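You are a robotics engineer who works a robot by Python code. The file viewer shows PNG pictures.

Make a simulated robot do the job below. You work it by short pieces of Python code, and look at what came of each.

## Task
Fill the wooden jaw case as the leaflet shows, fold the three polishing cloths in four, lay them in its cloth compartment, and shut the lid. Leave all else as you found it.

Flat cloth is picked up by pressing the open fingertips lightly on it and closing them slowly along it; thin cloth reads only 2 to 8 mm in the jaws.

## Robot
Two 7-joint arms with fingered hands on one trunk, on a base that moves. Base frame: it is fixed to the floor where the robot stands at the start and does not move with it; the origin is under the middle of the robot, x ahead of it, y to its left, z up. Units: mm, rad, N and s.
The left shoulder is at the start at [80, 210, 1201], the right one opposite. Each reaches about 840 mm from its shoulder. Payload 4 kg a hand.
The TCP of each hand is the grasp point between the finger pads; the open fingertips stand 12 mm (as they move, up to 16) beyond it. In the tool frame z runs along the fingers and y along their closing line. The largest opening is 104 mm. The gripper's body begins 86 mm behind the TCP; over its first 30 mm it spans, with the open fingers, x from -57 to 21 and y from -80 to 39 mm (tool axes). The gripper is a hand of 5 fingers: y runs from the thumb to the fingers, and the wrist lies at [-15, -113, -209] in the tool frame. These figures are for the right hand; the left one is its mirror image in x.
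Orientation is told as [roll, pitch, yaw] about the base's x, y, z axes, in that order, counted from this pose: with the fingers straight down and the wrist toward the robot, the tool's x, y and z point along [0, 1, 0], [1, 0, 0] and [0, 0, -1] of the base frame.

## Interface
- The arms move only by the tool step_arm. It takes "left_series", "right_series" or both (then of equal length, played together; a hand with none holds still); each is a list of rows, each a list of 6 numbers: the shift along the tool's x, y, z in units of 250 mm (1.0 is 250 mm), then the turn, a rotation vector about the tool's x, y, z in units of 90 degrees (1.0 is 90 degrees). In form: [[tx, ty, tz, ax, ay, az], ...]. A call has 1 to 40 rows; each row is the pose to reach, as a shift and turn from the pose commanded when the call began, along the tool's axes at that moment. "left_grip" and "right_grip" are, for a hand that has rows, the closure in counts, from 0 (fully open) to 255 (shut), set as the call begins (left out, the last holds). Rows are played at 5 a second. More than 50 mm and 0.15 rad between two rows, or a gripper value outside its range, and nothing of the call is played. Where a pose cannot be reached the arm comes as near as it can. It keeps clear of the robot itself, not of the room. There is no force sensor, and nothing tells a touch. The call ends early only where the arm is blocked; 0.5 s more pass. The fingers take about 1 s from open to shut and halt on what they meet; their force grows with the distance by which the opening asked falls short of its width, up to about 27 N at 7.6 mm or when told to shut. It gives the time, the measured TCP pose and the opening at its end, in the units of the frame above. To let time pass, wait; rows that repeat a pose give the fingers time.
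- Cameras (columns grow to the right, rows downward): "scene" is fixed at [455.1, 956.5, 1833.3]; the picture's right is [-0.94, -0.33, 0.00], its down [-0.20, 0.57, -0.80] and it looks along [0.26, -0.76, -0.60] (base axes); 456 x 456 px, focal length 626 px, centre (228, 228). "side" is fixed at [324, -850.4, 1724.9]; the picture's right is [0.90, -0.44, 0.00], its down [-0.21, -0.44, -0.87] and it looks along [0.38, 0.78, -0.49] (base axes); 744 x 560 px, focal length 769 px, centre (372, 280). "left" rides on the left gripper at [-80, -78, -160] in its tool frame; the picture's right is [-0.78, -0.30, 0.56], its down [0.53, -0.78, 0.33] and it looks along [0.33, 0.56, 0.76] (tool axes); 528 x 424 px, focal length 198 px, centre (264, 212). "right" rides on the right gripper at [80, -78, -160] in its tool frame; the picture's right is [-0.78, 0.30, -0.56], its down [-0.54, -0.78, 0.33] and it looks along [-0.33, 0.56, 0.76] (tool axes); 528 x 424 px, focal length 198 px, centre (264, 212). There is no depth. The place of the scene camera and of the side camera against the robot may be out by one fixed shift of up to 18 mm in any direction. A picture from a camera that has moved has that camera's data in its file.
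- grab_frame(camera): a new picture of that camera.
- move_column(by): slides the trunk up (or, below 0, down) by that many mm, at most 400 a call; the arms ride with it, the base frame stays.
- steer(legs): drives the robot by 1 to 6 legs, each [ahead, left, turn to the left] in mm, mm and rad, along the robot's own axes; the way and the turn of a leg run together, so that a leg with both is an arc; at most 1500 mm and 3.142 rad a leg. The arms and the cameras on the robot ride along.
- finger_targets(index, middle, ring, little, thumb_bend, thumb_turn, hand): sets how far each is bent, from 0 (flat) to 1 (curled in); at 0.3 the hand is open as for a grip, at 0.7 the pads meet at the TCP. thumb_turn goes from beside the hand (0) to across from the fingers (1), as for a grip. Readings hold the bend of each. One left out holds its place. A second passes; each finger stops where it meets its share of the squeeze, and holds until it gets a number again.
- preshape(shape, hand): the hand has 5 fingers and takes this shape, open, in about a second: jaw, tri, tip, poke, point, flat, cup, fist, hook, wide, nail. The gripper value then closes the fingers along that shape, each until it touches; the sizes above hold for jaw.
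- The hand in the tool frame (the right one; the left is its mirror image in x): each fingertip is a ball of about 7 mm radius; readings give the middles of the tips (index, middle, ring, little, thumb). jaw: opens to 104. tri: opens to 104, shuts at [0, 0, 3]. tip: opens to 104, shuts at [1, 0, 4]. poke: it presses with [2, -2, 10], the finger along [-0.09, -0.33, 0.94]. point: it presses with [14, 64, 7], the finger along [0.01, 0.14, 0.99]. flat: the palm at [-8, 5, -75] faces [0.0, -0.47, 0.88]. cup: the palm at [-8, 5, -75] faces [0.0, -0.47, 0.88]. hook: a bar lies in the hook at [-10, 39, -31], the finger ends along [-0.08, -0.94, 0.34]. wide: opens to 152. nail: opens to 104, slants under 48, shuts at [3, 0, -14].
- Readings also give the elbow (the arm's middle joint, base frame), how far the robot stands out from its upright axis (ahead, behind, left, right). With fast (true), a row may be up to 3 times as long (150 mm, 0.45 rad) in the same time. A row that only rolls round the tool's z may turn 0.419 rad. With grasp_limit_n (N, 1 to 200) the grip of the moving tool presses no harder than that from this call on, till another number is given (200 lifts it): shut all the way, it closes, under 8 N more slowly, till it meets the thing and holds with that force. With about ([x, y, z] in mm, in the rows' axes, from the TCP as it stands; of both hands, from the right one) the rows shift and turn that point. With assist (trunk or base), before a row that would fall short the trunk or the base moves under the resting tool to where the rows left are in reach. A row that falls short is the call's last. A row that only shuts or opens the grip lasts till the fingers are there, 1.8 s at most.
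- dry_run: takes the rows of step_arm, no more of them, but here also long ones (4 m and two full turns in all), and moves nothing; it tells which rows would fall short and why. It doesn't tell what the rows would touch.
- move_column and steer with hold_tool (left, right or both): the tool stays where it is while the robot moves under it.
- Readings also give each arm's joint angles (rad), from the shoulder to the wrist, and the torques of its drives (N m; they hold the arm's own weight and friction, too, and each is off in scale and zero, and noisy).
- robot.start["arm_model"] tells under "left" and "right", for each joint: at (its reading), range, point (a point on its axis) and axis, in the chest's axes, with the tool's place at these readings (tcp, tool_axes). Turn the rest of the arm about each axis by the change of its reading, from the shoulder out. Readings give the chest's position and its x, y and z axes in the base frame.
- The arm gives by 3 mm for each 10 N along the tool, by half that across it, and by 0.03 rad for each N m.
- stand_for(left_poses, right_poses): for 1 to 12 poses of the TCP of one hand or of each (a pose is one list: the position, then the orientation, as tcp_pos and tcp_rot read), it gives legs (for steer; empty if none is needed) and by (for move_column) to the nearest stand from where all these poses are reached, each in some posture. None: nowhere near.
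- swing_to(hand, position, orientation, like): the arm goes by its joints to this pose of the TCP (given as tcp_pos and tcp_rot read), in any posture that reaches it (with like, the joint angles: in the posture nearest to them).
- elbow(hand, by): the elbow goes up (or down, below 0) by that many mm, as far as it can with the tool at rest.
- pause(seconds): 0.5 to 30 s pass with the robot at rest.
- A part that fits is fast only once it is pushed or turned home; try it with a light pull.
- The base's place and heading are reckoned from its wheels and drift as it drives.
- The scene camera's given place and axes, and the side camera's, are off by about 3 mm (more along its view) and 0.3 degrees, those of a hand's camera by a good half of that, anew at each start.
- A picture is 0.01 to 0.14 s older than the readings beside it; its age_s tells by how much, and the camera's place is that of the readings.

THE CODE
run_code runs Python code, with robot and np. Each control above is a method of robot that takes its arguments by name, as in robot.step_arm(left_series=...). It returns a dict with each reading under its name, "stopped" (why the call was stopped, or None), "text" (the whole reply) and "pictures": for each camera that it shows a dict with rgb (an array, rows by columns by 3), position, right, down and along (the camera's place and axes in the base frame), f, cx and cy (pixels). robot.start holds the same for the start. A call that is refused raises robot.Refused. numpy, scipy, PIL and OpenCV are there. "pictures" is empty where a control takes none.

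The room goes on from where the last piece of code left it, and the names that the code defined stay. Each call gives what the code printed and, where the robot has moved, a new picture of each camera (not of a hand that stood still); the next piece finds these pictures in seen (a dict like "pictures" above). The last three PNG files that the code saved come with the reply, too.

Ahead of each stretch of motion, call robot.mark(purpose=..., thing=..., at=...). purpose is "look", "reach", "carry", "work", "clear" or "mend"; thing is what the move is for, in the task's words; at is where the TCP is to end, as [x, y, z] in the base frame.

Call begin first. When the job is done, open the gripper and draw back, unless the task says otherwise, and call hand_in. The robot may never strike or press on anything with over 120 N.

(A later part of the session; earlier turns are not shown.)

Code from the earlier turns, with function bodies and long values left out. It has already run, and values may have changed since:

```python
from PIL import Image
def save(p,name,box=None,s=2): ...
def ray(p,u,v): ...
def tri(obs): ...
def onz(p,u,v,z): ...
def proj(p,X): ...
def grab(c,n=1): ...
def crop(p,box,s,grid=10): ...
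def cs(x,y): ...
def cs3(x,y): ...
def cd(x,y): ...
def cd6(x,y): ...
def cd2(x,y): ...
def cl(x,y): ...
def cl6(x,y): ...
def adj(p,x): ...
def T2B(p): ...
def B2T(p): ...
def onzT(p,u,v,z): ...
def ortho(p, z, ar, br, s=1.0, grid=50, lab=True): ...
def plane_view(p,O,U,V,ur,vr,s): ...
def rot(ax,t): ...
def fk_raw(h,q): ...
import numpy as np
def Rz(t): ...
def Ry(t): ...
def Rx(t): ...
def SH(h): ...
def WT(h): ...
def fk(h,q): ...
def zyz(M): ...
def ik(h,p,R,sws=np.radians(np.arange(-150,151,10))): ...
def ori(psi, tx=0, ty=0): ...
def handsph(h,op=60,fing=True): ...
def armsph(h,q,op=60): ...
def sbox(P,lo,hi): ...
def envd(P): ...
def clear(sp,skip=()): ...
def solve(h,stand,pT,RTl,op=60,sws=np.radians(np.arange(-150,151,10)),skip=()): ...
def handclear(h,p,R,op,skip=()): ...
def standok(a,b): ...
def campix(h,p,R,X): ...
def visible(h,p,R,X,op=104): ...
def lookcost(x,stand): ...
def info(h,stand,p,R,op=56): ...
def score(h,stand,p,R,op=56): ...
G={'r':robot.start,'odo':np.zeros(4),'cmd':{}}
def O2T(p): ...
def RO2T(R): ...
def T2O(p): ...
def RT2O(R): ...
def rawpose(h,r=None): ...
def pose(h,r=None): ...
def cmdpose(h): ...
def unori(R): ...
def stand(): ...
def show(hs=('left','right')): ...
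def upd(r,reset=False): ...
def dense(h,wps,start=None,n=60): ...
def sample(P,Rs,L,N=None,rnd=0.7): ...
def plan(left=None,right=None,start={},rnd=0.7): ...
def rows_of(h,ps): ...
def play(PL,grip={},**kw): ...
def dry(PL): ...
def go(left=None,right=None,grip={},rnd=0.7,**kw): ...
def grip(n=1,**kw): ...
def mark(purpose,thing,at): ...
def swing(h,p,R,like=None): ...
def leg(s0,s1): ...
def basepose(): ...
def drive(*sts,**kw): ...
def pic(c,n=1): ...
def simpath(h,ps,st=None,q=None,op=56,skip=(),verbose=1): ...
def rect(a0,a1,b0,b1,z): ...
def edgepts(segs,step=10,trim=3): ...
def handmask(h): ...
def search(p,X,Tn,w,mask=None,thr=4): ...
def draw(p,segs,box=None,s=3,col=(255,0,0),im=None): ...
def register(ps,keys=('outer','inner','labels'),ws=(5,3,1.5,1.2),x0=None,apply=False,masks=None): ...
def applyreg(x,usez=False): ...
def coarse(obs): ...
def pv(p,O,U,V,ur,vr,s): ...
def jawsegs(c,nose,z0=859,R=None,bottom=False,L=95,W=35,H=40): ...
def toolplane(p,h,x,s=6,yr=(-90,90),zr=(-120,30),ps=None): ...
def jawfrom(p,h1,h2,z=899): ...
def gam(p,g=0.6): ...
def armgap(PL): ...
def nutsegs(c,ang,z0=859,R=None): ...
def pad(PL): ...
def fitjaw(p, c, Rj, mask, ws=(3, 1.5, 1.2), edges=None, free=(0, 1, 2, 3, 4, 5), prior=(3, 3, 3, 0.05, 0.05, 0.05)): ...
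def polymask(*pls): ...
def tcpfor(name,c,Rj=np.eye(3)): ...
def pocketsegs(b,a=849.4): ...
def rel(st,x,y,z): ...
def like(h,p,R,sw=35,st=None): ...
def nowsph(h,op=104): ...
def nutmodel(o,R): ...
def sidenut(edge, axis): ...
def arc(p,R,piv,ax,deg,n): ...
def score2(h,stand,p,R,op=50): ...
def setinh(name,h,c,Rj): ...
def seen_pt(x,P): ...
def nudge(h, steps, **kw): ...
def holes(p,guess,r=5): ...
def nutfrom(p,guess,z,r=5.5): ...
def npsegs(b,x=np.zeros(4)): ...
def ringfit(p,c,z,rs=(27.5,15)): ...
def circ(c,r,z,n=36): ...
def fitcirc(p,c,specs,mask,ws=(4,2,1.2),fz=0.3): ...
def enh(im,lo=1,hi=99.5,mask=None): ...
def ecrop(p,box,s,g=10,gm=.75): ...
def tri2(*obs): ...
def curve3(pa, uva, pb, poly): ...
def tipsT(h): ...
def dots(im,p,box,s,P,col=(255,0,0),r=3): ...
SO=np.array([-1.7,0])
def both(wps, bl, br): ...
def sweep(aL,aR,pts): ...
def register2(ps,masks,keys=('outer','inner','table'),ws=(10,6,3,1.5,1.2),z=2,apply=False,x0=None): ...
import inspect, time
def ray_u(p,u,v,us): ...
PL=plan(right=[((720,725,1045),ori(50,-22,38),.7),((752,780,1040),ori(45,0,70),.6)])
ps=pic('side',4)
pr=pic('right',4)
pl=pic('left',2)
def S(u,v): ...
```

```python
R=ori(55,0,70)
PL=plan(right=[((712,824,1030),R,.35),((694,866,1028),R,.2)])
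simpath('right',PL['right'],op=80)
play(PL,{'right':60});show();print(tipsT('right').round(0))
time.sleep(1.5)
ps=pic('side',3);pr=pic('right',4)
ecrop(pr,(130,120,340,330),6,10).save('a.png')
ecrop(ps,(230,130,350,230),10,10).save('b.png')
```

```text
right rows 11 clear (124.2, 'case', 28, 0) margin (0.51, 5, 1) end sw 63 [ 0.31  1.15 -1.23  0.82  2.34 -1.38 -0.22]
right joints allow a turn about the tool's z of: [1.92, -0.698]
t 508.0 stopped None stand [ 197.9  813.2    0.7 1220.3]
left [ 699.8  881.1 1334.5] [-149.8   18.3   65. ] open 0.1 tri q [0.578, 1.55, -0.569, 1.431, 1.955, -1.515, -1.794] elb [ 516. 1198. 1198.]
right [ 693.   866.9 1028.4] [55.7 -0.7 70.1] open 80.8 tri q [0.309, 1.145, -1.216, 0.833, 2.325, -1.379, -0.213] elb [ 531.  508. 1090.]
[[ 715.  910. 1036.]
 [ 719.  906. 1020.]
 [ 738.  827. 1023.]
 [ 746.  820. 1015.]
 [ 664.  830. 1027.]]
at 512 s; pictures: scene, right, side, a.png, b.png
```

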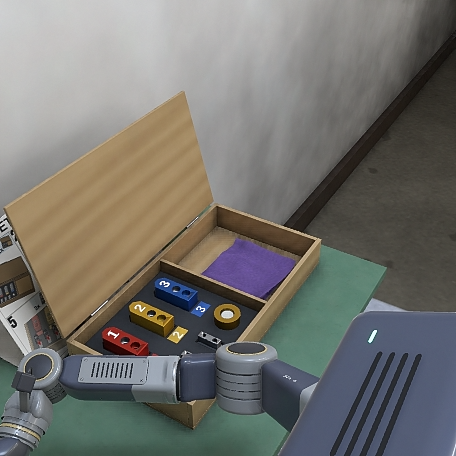

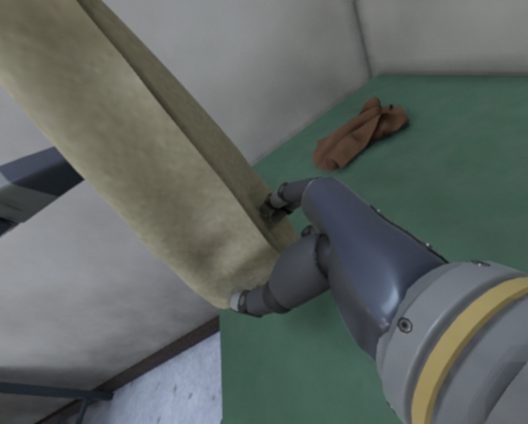

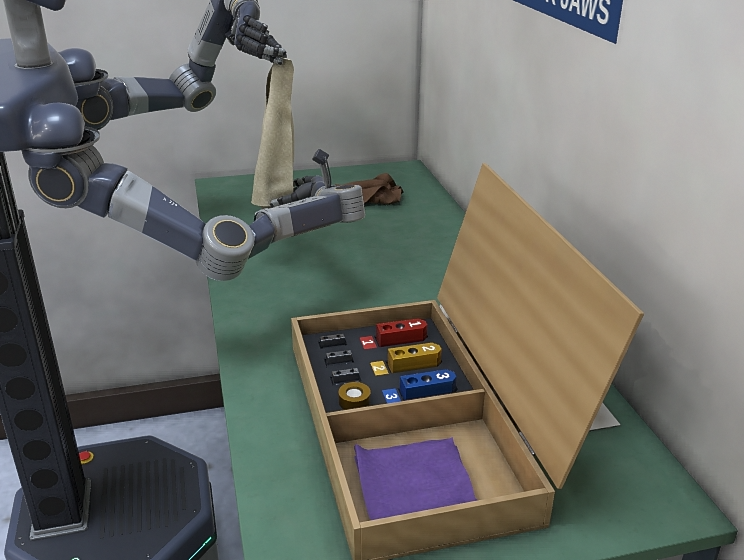

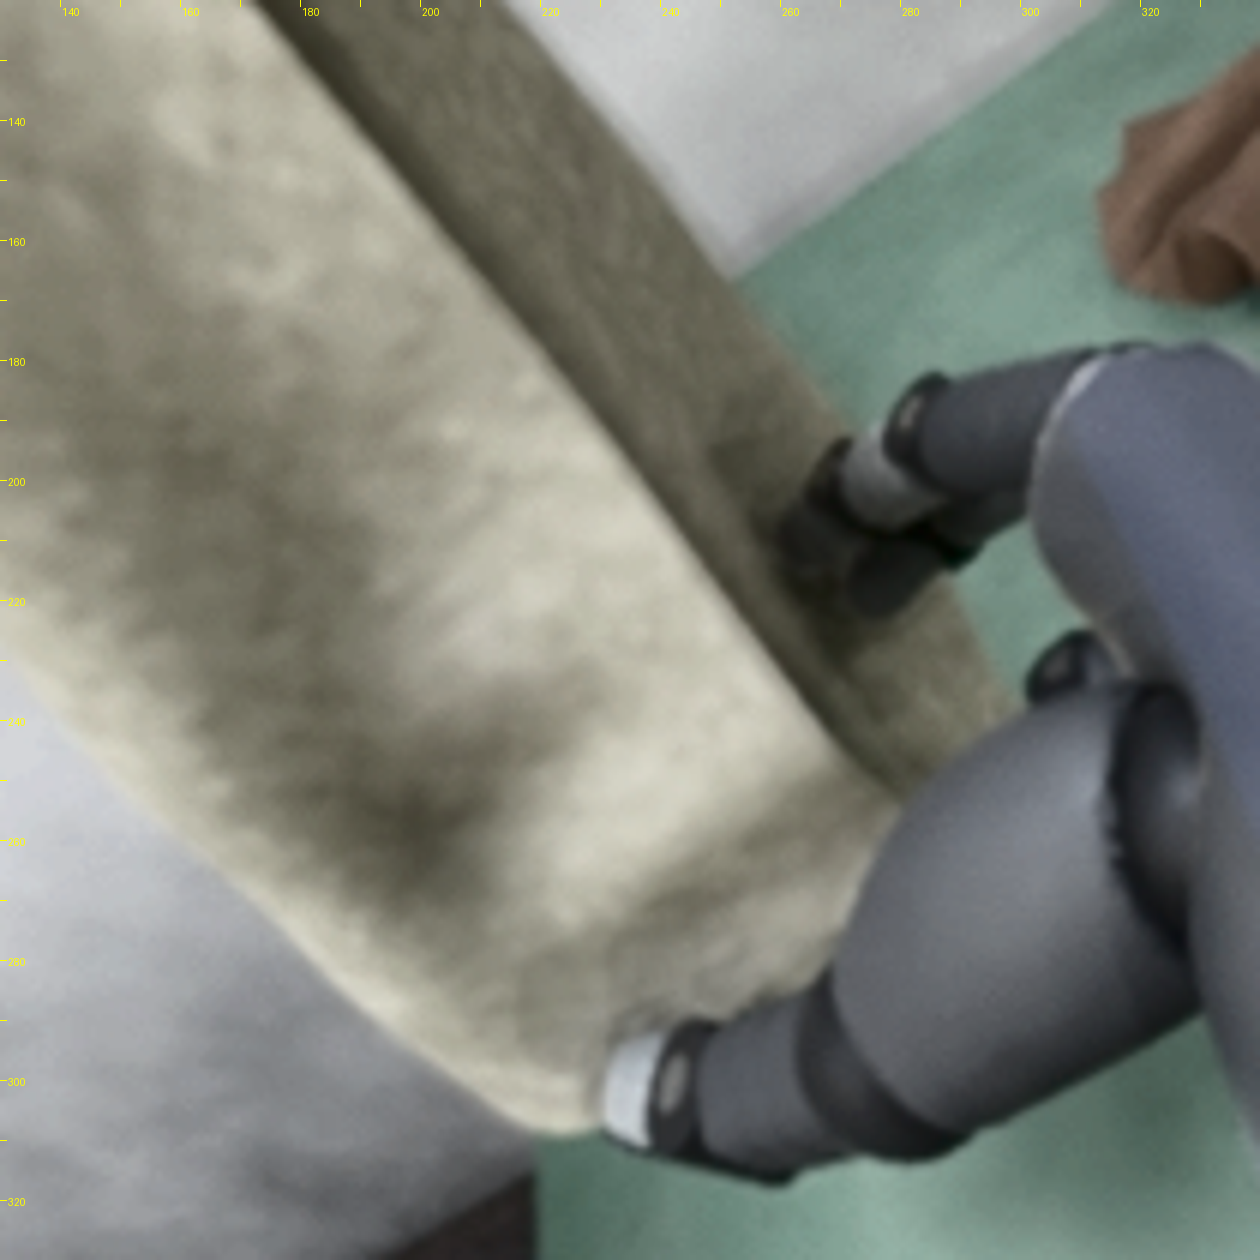

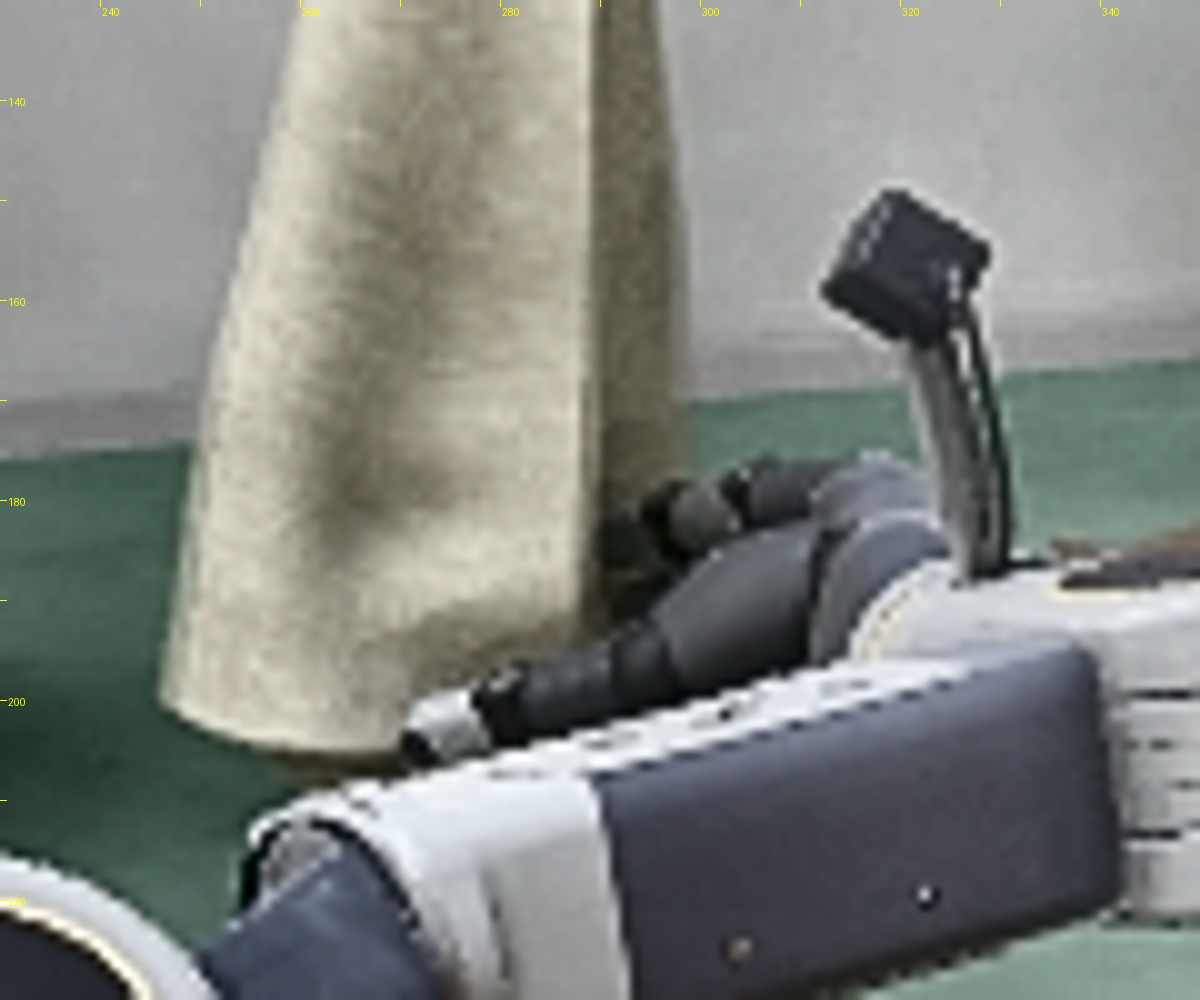

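```python
ps=pic('side',4);pr=pic('right',4)
def S(u,v): return (ps,u+SO[0],v+SO[1])
ecrop(pr,(180,160,320,330),7,10).save('a.png')
im=ecrop(ps,(235,160,320,220),14,10);dots(im,ps,np.array([235,160,320,220]),14,tipsT('right')[[0,1,4]]).save('b.png')
for u,v,us in [(280,254,289),(268,244,289),(250,222,289),(222,180,289),(180,128,289)]:print((u,v),ray_u(pr,u,v,us))
tri2((pr,218,307),S(246.5,200))
print(proj(ps,T2B(tipsT('right'))).round(1),proj(pr,T2B(tipsT('right'))).round(1))
```

```text
(280, 254) (array([700., 880., 990.]), array([287., 207.]), np.float64(230.0))
(268, 244) (array([ 700.,  874., 1020.]), array([287., 196.]), np.float64(205.0))
(250, 222) (array([ 703.,  876., 1054.]), array([287., 182.]), np.float64(185.0))
(222, 180) (array([ 707.,  889., 1097.]), array([287., 162.]), np.float64(175.0))
(180, 128) (array([ 710.,  892., 1146.]), array([287., 140.]), np.float64(166.5))
[ 610.7  857.9 1013.3] miss [14.7, 14.7]
[[290.7 183.1]
 [293.2 189.8]
 [306.9 200.9]
 [311.2 205.2]
 [273.7 202.3]] [[263.4 207.3]
 [275.  215.5]
 [317.8 257.2]
 [334.9 263.5]
 [240.  297.9]]
at 512 s; pictures: a.png, b.png
```

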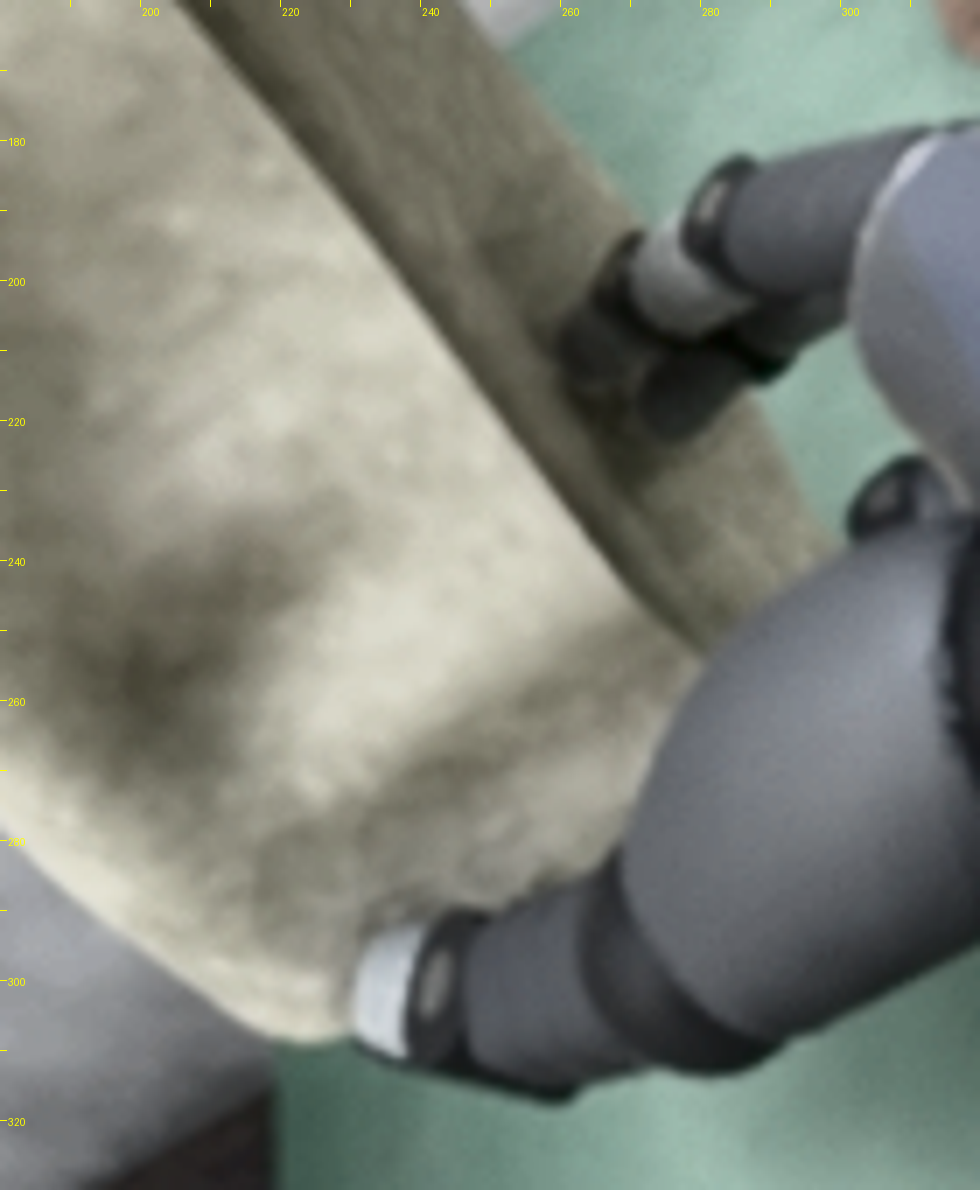

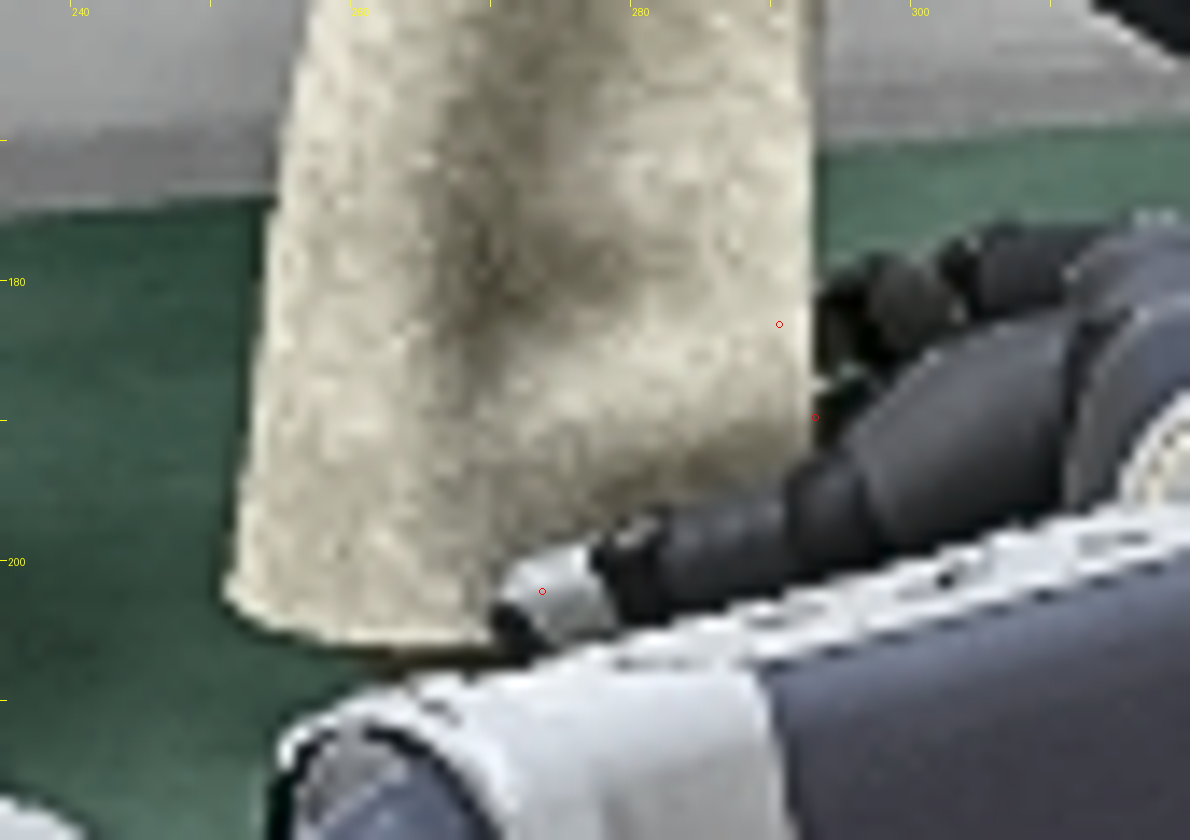

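```python
p,R=pose('right')
for u,v,us in [(280,254,293.2),(268,244,293.2),(250,222,293.2),(222,180,293.3),(180,128,293.3)]:
    x=ray_u(pr,u,v,us);print((u,v),x,((x[0]-p)@R).round(0))
for z in (1000,1005,1010,1015):print(z,onzT(ps,252+SO[0],203,z),onzT(ps,262+SO[0],206,z),onzT(ps,270+SO[0],206,z),onzT(pr,220,309,z),onzT(pr,230,308,z))
```

```text
(280, 254) (array([ 707.,  858., 1015.]), array([291., 200.]), np.float64(195.5)) [-18.   1. -11.]
(268, 244) (array([ 708.,  853., 1040.]), array([291., 191.]), np.float64(174.5)) [  4.  -3. -23.]
(250, 222) (array([ 710.,  854., 1069.]), array([292., 179.]), np.float64(157.5)) [ 31.  -1. -34.]
(222, 180) (array([ 713.,  866., 1106.]), array([291., 161.]), np.float64(150.0)) [ 67.  11. -42.]
(180, 128) (array([ 714.,  876., 1147.]), array([290., 142.]), np.float64(150.0)) [107.  20. -52.]
1000 [ 617.1  899.7 1000. ] [ 637.5  877.1 1000. ] [ 655.4  872.8 1000. ] [ 619.6  850.8 1000. ] [ 632.6  845.5 1000. ]
1005 [ 616.1  888.1 1005. ] [ 636.4  865.6 1005. ] [ 654.2  861.4 1005. ] [ 623.7  846.9 1005. ] [ 636.3  841.8 1005. ]
1010 [ 615.3  876.5 1010. ] [ 635.4  854.2 1010. ] [ 653.  850. 1010.] [ 627.9  843.1 1010. ] [ 640.   838.2 1010. ]
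1015 [ 614.4  864.9 1015. ] [ 634.3  842.8 1015. ] [ 651.9  838.6 1015. ] [ 632.   839.3 1015. ] [ 643.7  834.6 1015. ]
at 512 s; pictures: none, as the robot has not moved
```

```python
R=ori(57,0,70)
go(right=[((689,857,1029),R,.05)],grip={'right':185})
print(tipsT('right').round(0))
time.sleep(3.5)
ps=pic('side',3);pr=pic('right',3)
ecrop(pr,(170,150,330,330),7,10).save('a.png')
im=ecrop(ps,(235,160,330,220),12,10);dots(im,ps,np.array([235,160,330,220]),12,tipsT('right')[[0,1,4]]).save('b.png')
```

```text
right joints allow a turn about the tool's z of: [1.92, -0.698]
t 513.5 stopped None stand [ 197.9  813.2    0.7 1220.3]
right [ 687.1  857.4 1031.5] [56.9 -0.  70.2] open 13.3 tri q [0.319, 1.148, -1.213, 0.829, 2.327, -1.428, -0.218] elb [ 530.  504. 1091.]
[[ 687.  867. 1039.]
 [ 692.  863. 1022.]
 [ 738.  815. 1029.]
 [ 748.  811. 1020.]
 [ 680.  849. 1032.]]
at 517 s; pictures: scene, right, side, a.png, b.png
```

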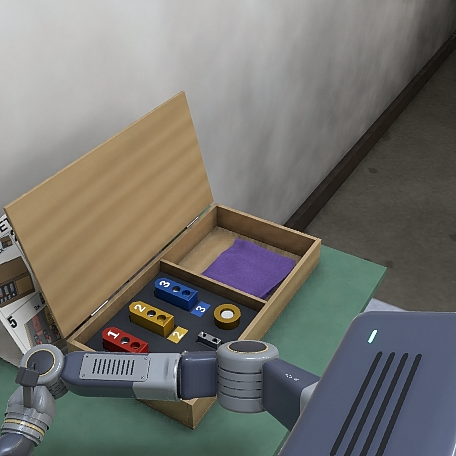

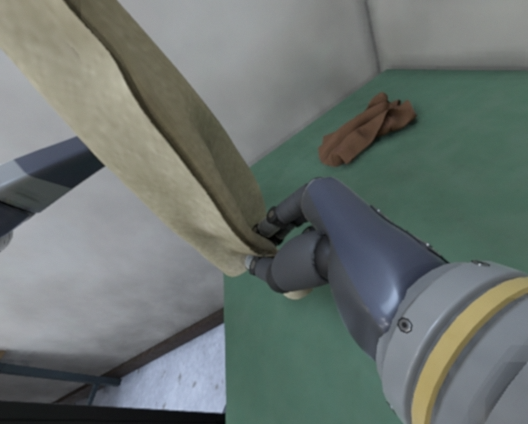

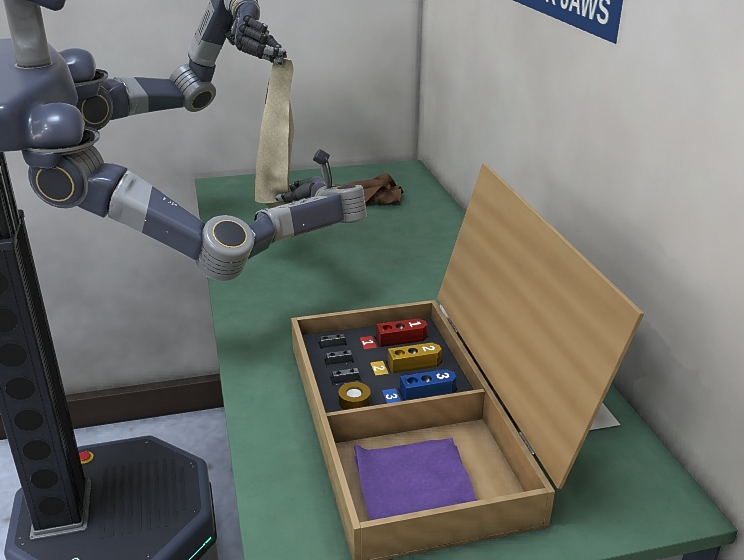

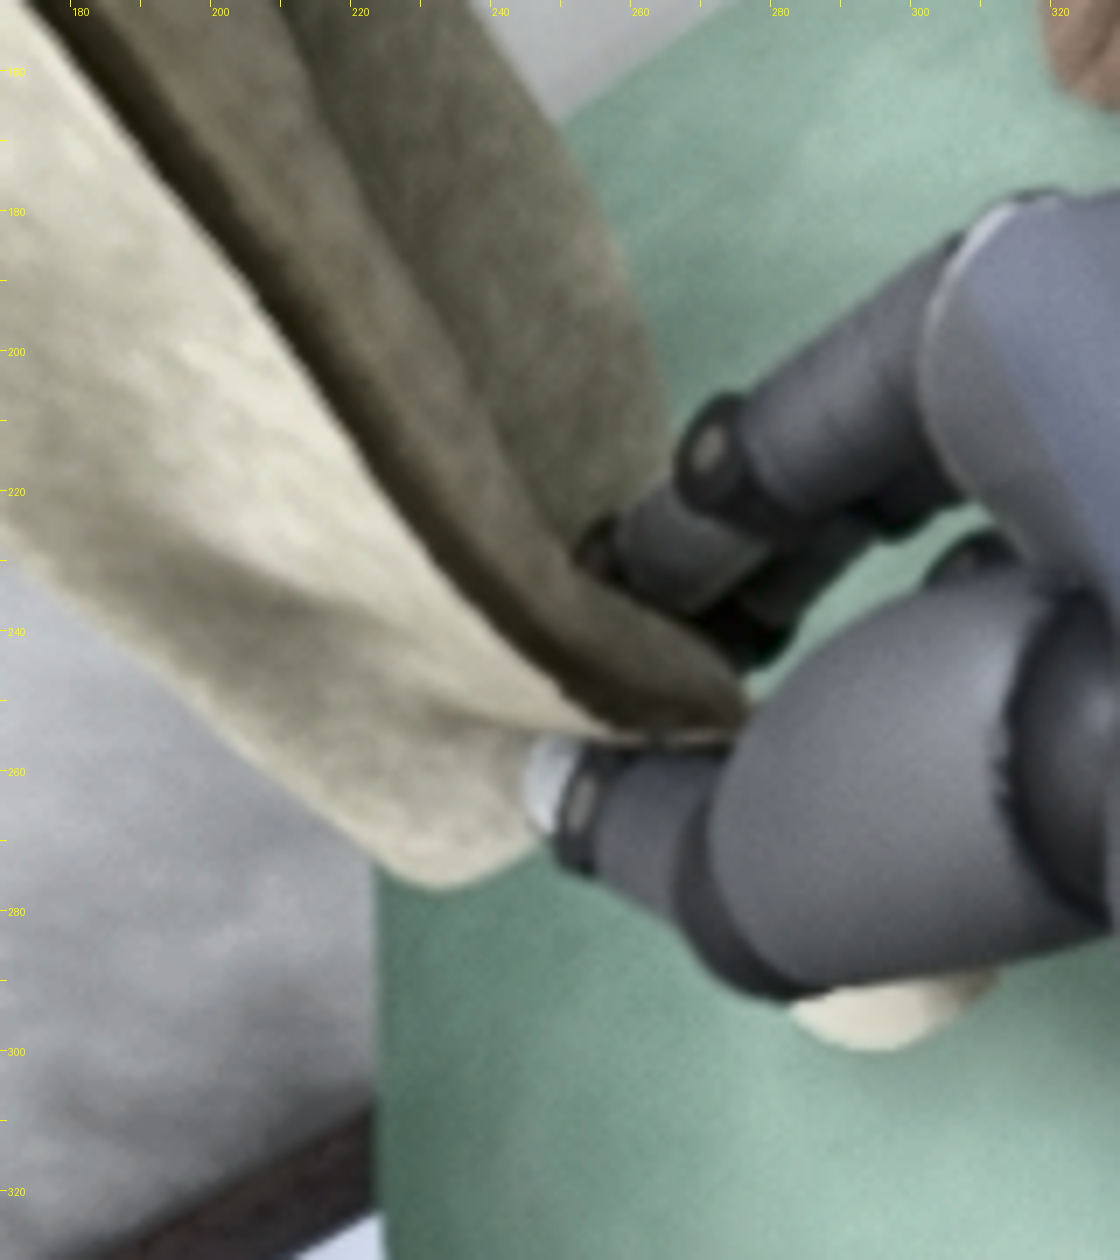

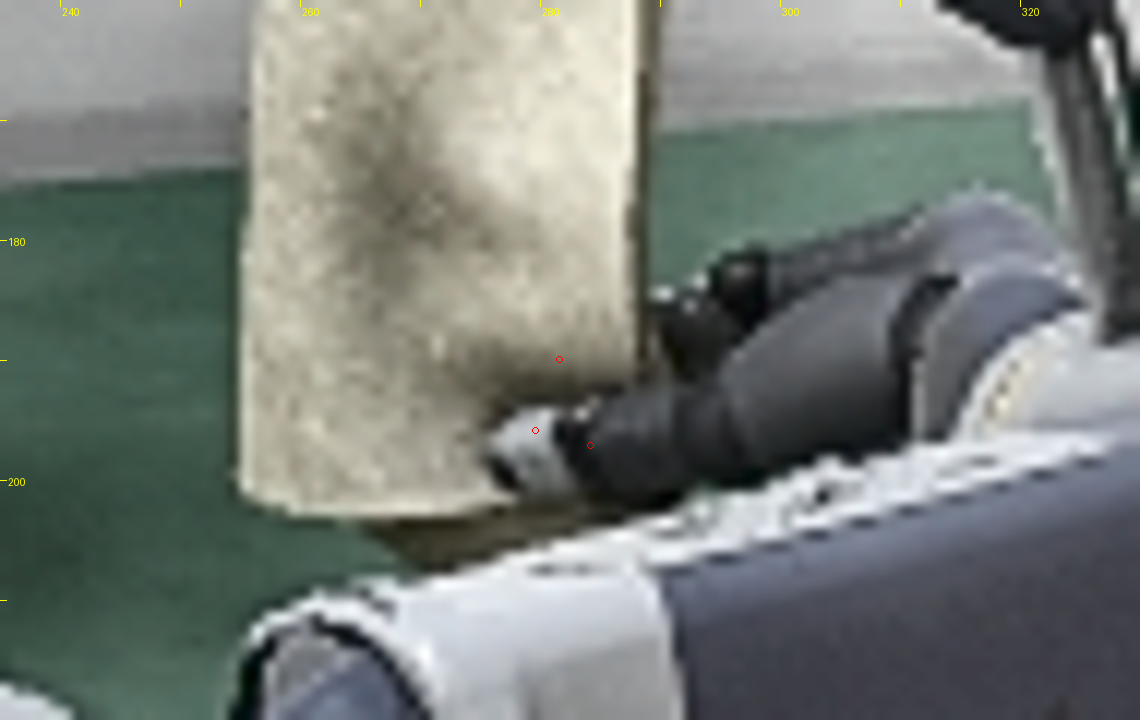

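```python
show()
R=ori(57,0,70)
mark('mend','cream polishing cloth, hem to the second corner',(750,830,1270))
PL=plan(right=[((697,868,1030),R,.12),((745,830,1045),R,.4),((758,826,1200),ori(55,0,80),.7),((755,828,1270),ori(55,0,85),.5)])
simpath('right',PL['right'],op=50);print(armgap(PL))
```

```text
t 513.5 stopped None stand [ 197.9  813.2    0.7 1220.3]
left [ 699.8  881.1 1334.5] [-149.8   18.3   65. ] open 0.1 tri q [0.578, 1.55, -0.569, 1.431, 1.955, -1.515, -1.794] elb [ 516. 1198. 1198.]
right [ 687.1  857.4 1031.5] [56.9 -0.  70.2] open 13.3 tri q [0.319, 1.148, -1.213, 0.829, 2.327, -1.428, -0.218] elb [ 530.  504. 1091.]
right rows 16 clear (132.4, 'case', 33, 0) margin (0.22, 5, 15) end sw 63 [ 0.15  1.58 -1.09  0.35  2.64 -1.72  0.11]
[195, 193, 191, 196, 205, 215, 222, 218, 209, 182, 156, 133, 115, 97, 81, 76]
at 517 s; pictures: none, as the robot has not moved
```

```python
R=ori(57,0,70);RL=ori(-150,18,65)
PL=plan(right=[((697,868,1030),R,.12),((735,828,1045),R,.4),((722,820,1180),ori(55,0,72),.6),((705,822,1240),ori(55,0,75),.4)],
        left=[((700,880,1335),RL,.1),((700,884,1335),RL,.01),((640,884,1310),ori(-153,16,65),.25)])
print(len(PL['left']),len(PL['right']))
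for h in PL: simpath(h,PL[h],op=50)
print(armgap(PL))
print([tuple(p.round(0)) for p,_ in PL['left']])
```

```text
17 17
left rows 17 clear (166.8, 'wall2', 35, 16) margin (0.48, 6, 11) end sw 39 [ 0.67  1.45 -0.57  1.63  2.07 -1.52 -1.75]
right rows 17 clear (132.4, 'case', 33, 0) margin (0.34, 5, 16) end sw 63 [ 0.37  1.49 -1.09  0.84  2.52 -1.53  0.14]
[193, 191, 190, 193, 202, 212, 218, 210, 201, 190, 165, 143, 125, 113, 100, 88, 85]
[(np.float64(700.0), np.float64(880.0), np.float64(1335.0)), (np.float64(700.0), np.float64(880.0), np.float64(1335.0)), (np.float64(700.0), np.float64(881.0), np.float64(1335.0)), (np.float64(700.0), np.float64(881.0), np.float64(1335.0)), (np.float64(700.0), np.float64(882.0), np.float64(1335.0)), (np.float64(700.0), np.float64(882.0), np.float64(1335.0)), (np.float64(700.0), np.float64(883.0), np.float64(1335.0)), (np.float64(700.0), np.float64(883.0), np.float64(1335.0)), (np.float64(700.0), np.float64(883.0), np.float64(1335.0)), (np.float64(699.0), np.float64(884.0), np.float64(1335.0)), (np.float64(692.0), np.float64(884.0), np.float64(1332.0)), (np.float64(682.0), np.float64(884.0), np.float64(1328.0)), (np.float64(672.0), np.float64(884.0), np.float64(1323.0)), (np.float64(662.0), np.float64(884.0), np.float64(1319.0)), (np.float64(652.0), np.float64(884.0), np.float64(1315.0)), (np.float64(643.0), np.float64(884.0), np.float64(1311.0)), (np.float64(640.0), np.float64(884.0), np.float64(1310.0))]
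at 517 s; pictures: none, as the robot has not moved
```

```python
mark('mend','cream polishing cloth, hem to the second corner',(705,822,1240))
play(PL,{'right':132});show()
time.sleep(3.5)
ps=pic('side',3);pr=pic('right',3);pl=pic('left',2)
ecrop(ps,(200,30,360,270),5,10).save('a.png')
Image.fromarray(gam(pr,.75)['rgb']).resize((1056,848),Image.BICUBIC).save('b.png')
Image.fromarray(gam(pl,.75)['rgb']).resize((1056,848),Image.BICUBIC).save('c.png')
```

```text
left joints allow a turn about the tool's z of: [1.396, -2.967] | right joints allow a turn about the tool's z of: [1.222, -1.047]
t 520.7 stopped None stand [ 197.9  813.1    0.7 1219.6]
left [ 639.9  883.1 1310. ] [-152.8   16.3   65.2] open 0.1 tri q [0.651, 1.438, -0.538, 1.644, 2.035, -1.536, -1.731] elb [ 499. 1216. 1163.]
right [ 705.3  821.9 1242.3] [55.9 -0.9 75.2] open 49.0 tri q [0.356, 1.466, -1.014, 0.84, 2.449, -1.552, 0.171] elb [ 550.  486. 1179.]
at 523 s; pictures: scene, right, left, side, a.png, b.png, c.png
```

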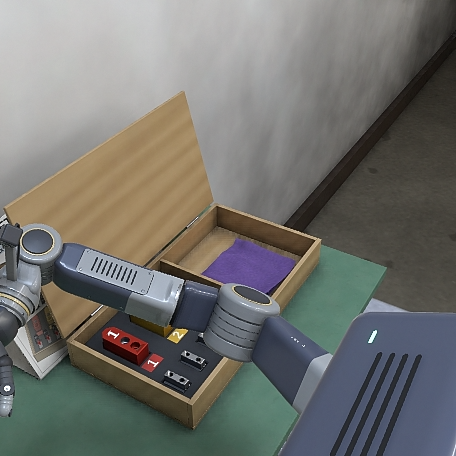

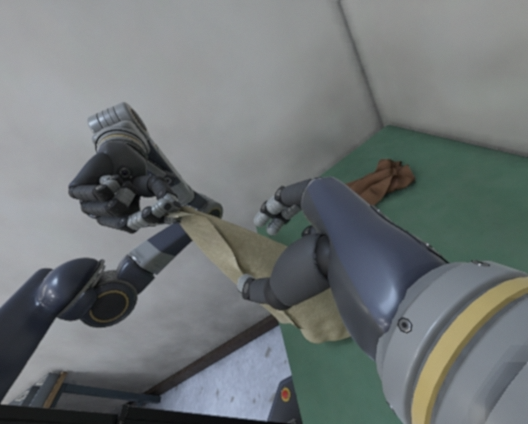

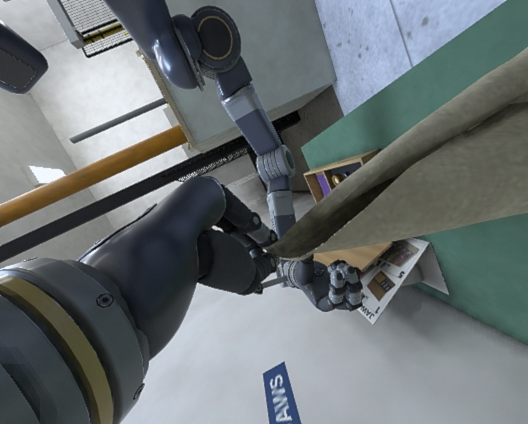

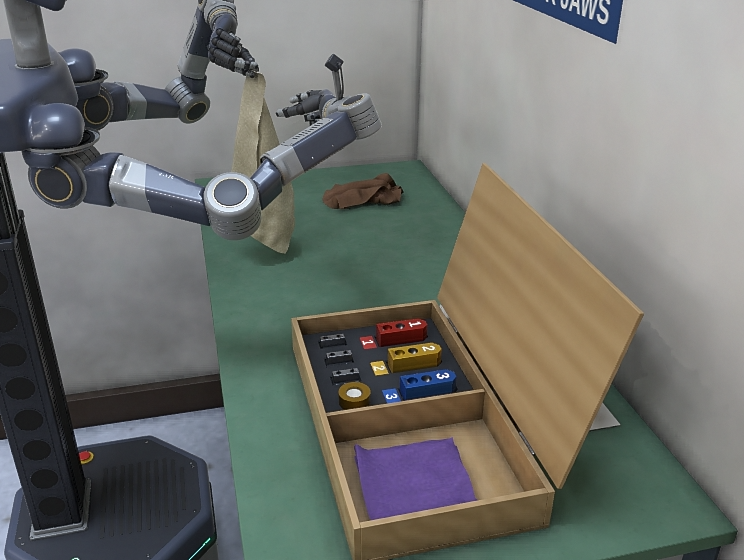

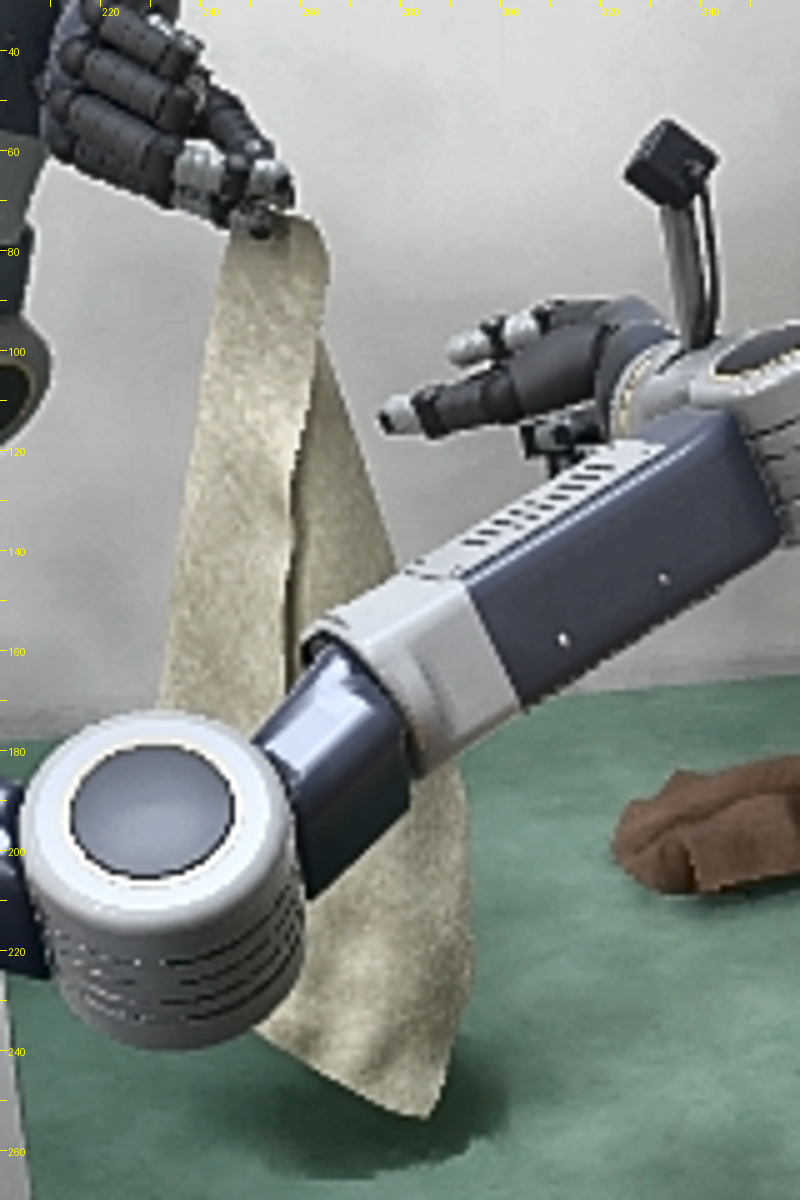

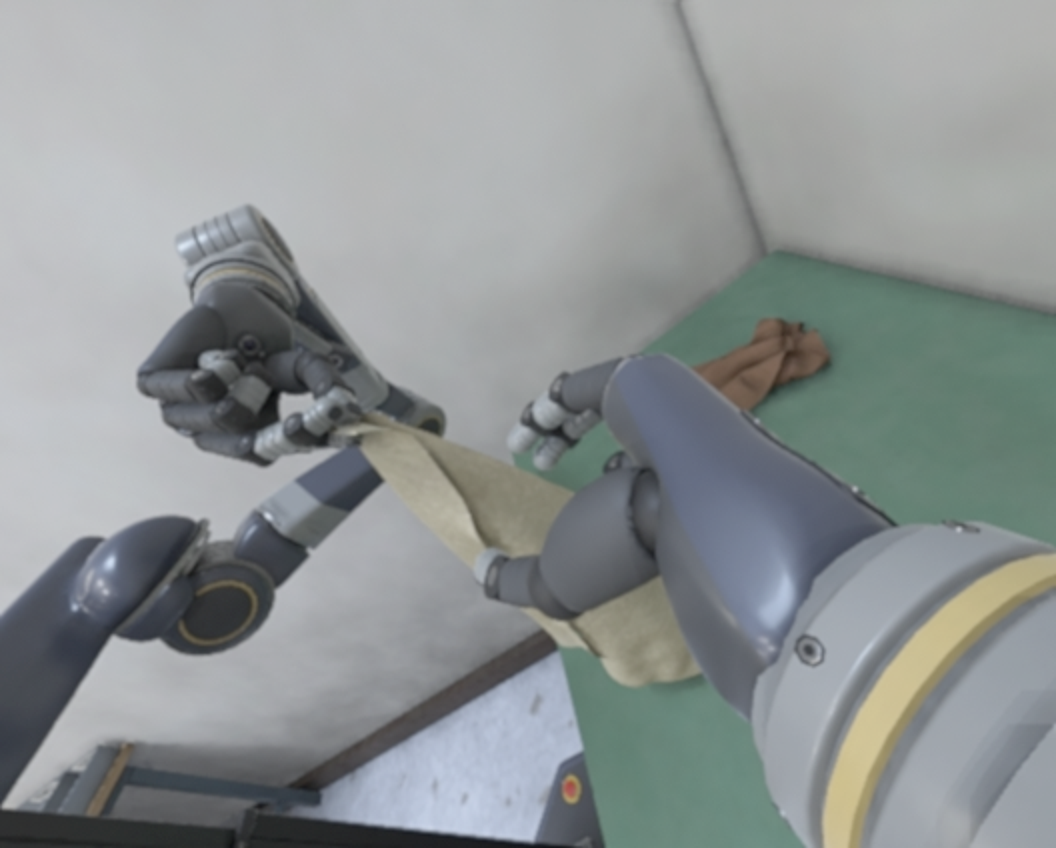

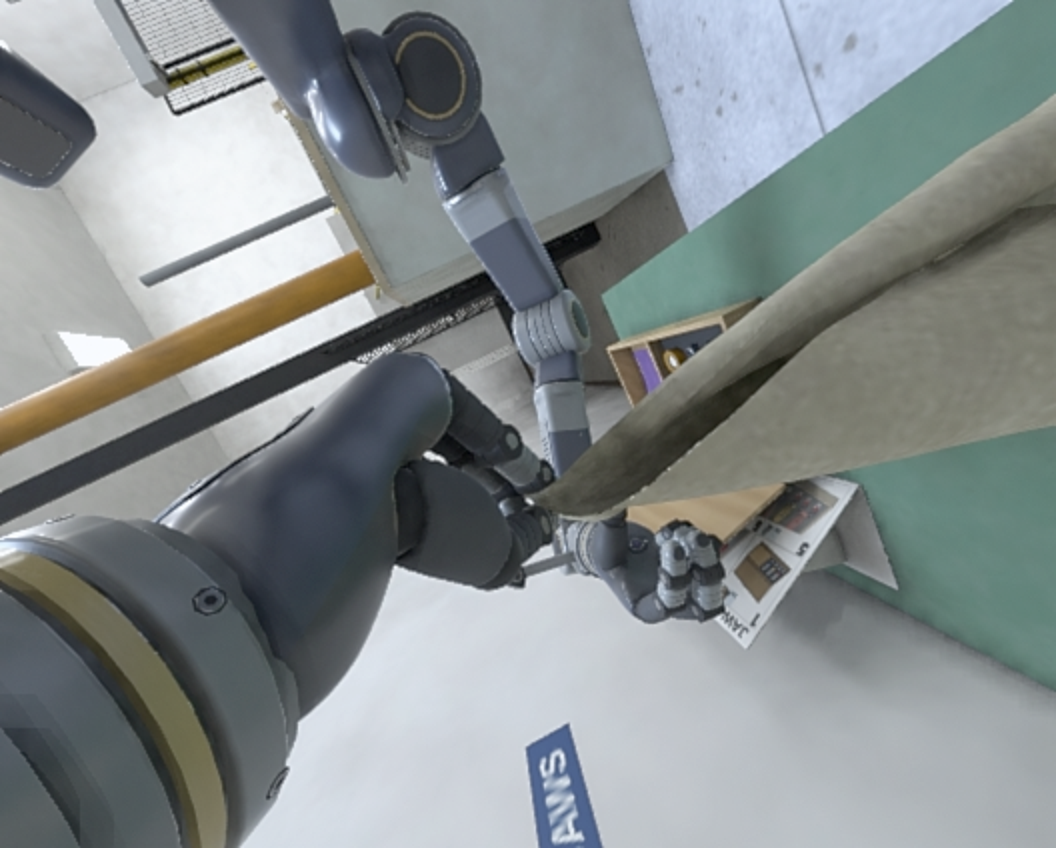

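```python
ecrop(pr,(150,180,280,310),9,10).save('a.png')
ecrop(ps,(225,55,305,175),10,10).save('b.png')
ecrop(pl,(250,170,420,280),7,10).save('c.png')
def S(u,v): return (ps,u+SO[0],v+SO[1])
for u,v,us in [(173,215,262.5),(185,213,265),(200,216,265.5),(215,228,263),(228,243,260.5),(236,260,258),(240,272,257.5)]:print((u,v),ray_u(pr,u,v,us))
print(tipsT('left').round(0))
```

```text
(173, 215) (array([ 657.,  857., 1312.]), array([261.,  71.]), np.float64(215.0))
(185, 213) (array([ 663.,  864., 1303.]), array([263.,  74.]), np.float64(220.0))
(200, 216) (array([ 664.,  876., 1286.]), array([264.,  81.]), np.float64(234.5))
(215, 228) (array([ 658.,  886., 1257.]), array([261.,  93.]), np.float64(255.5))
(228, 243) (array([ 651.,  888., 1227.]), array([259., 107.]), np.float64(274.0))
(236, 260) (array([ 643.,  879., 1203.]), array([256., 120.]), np.float64(283.5))
(240, 272) (array([ 640.,  866., 1192.]), array([256., 126.]), np.float64(282.0))
[[ 641.  885. 1300.]
 [ 647.  883. 1320.]
 [ 606.  919. 1359.]
 [ 605.  919. 1373.]
 [ 647.  888. 1311.]]
at 523 s; pictures: a.png, b.png, c.png
```

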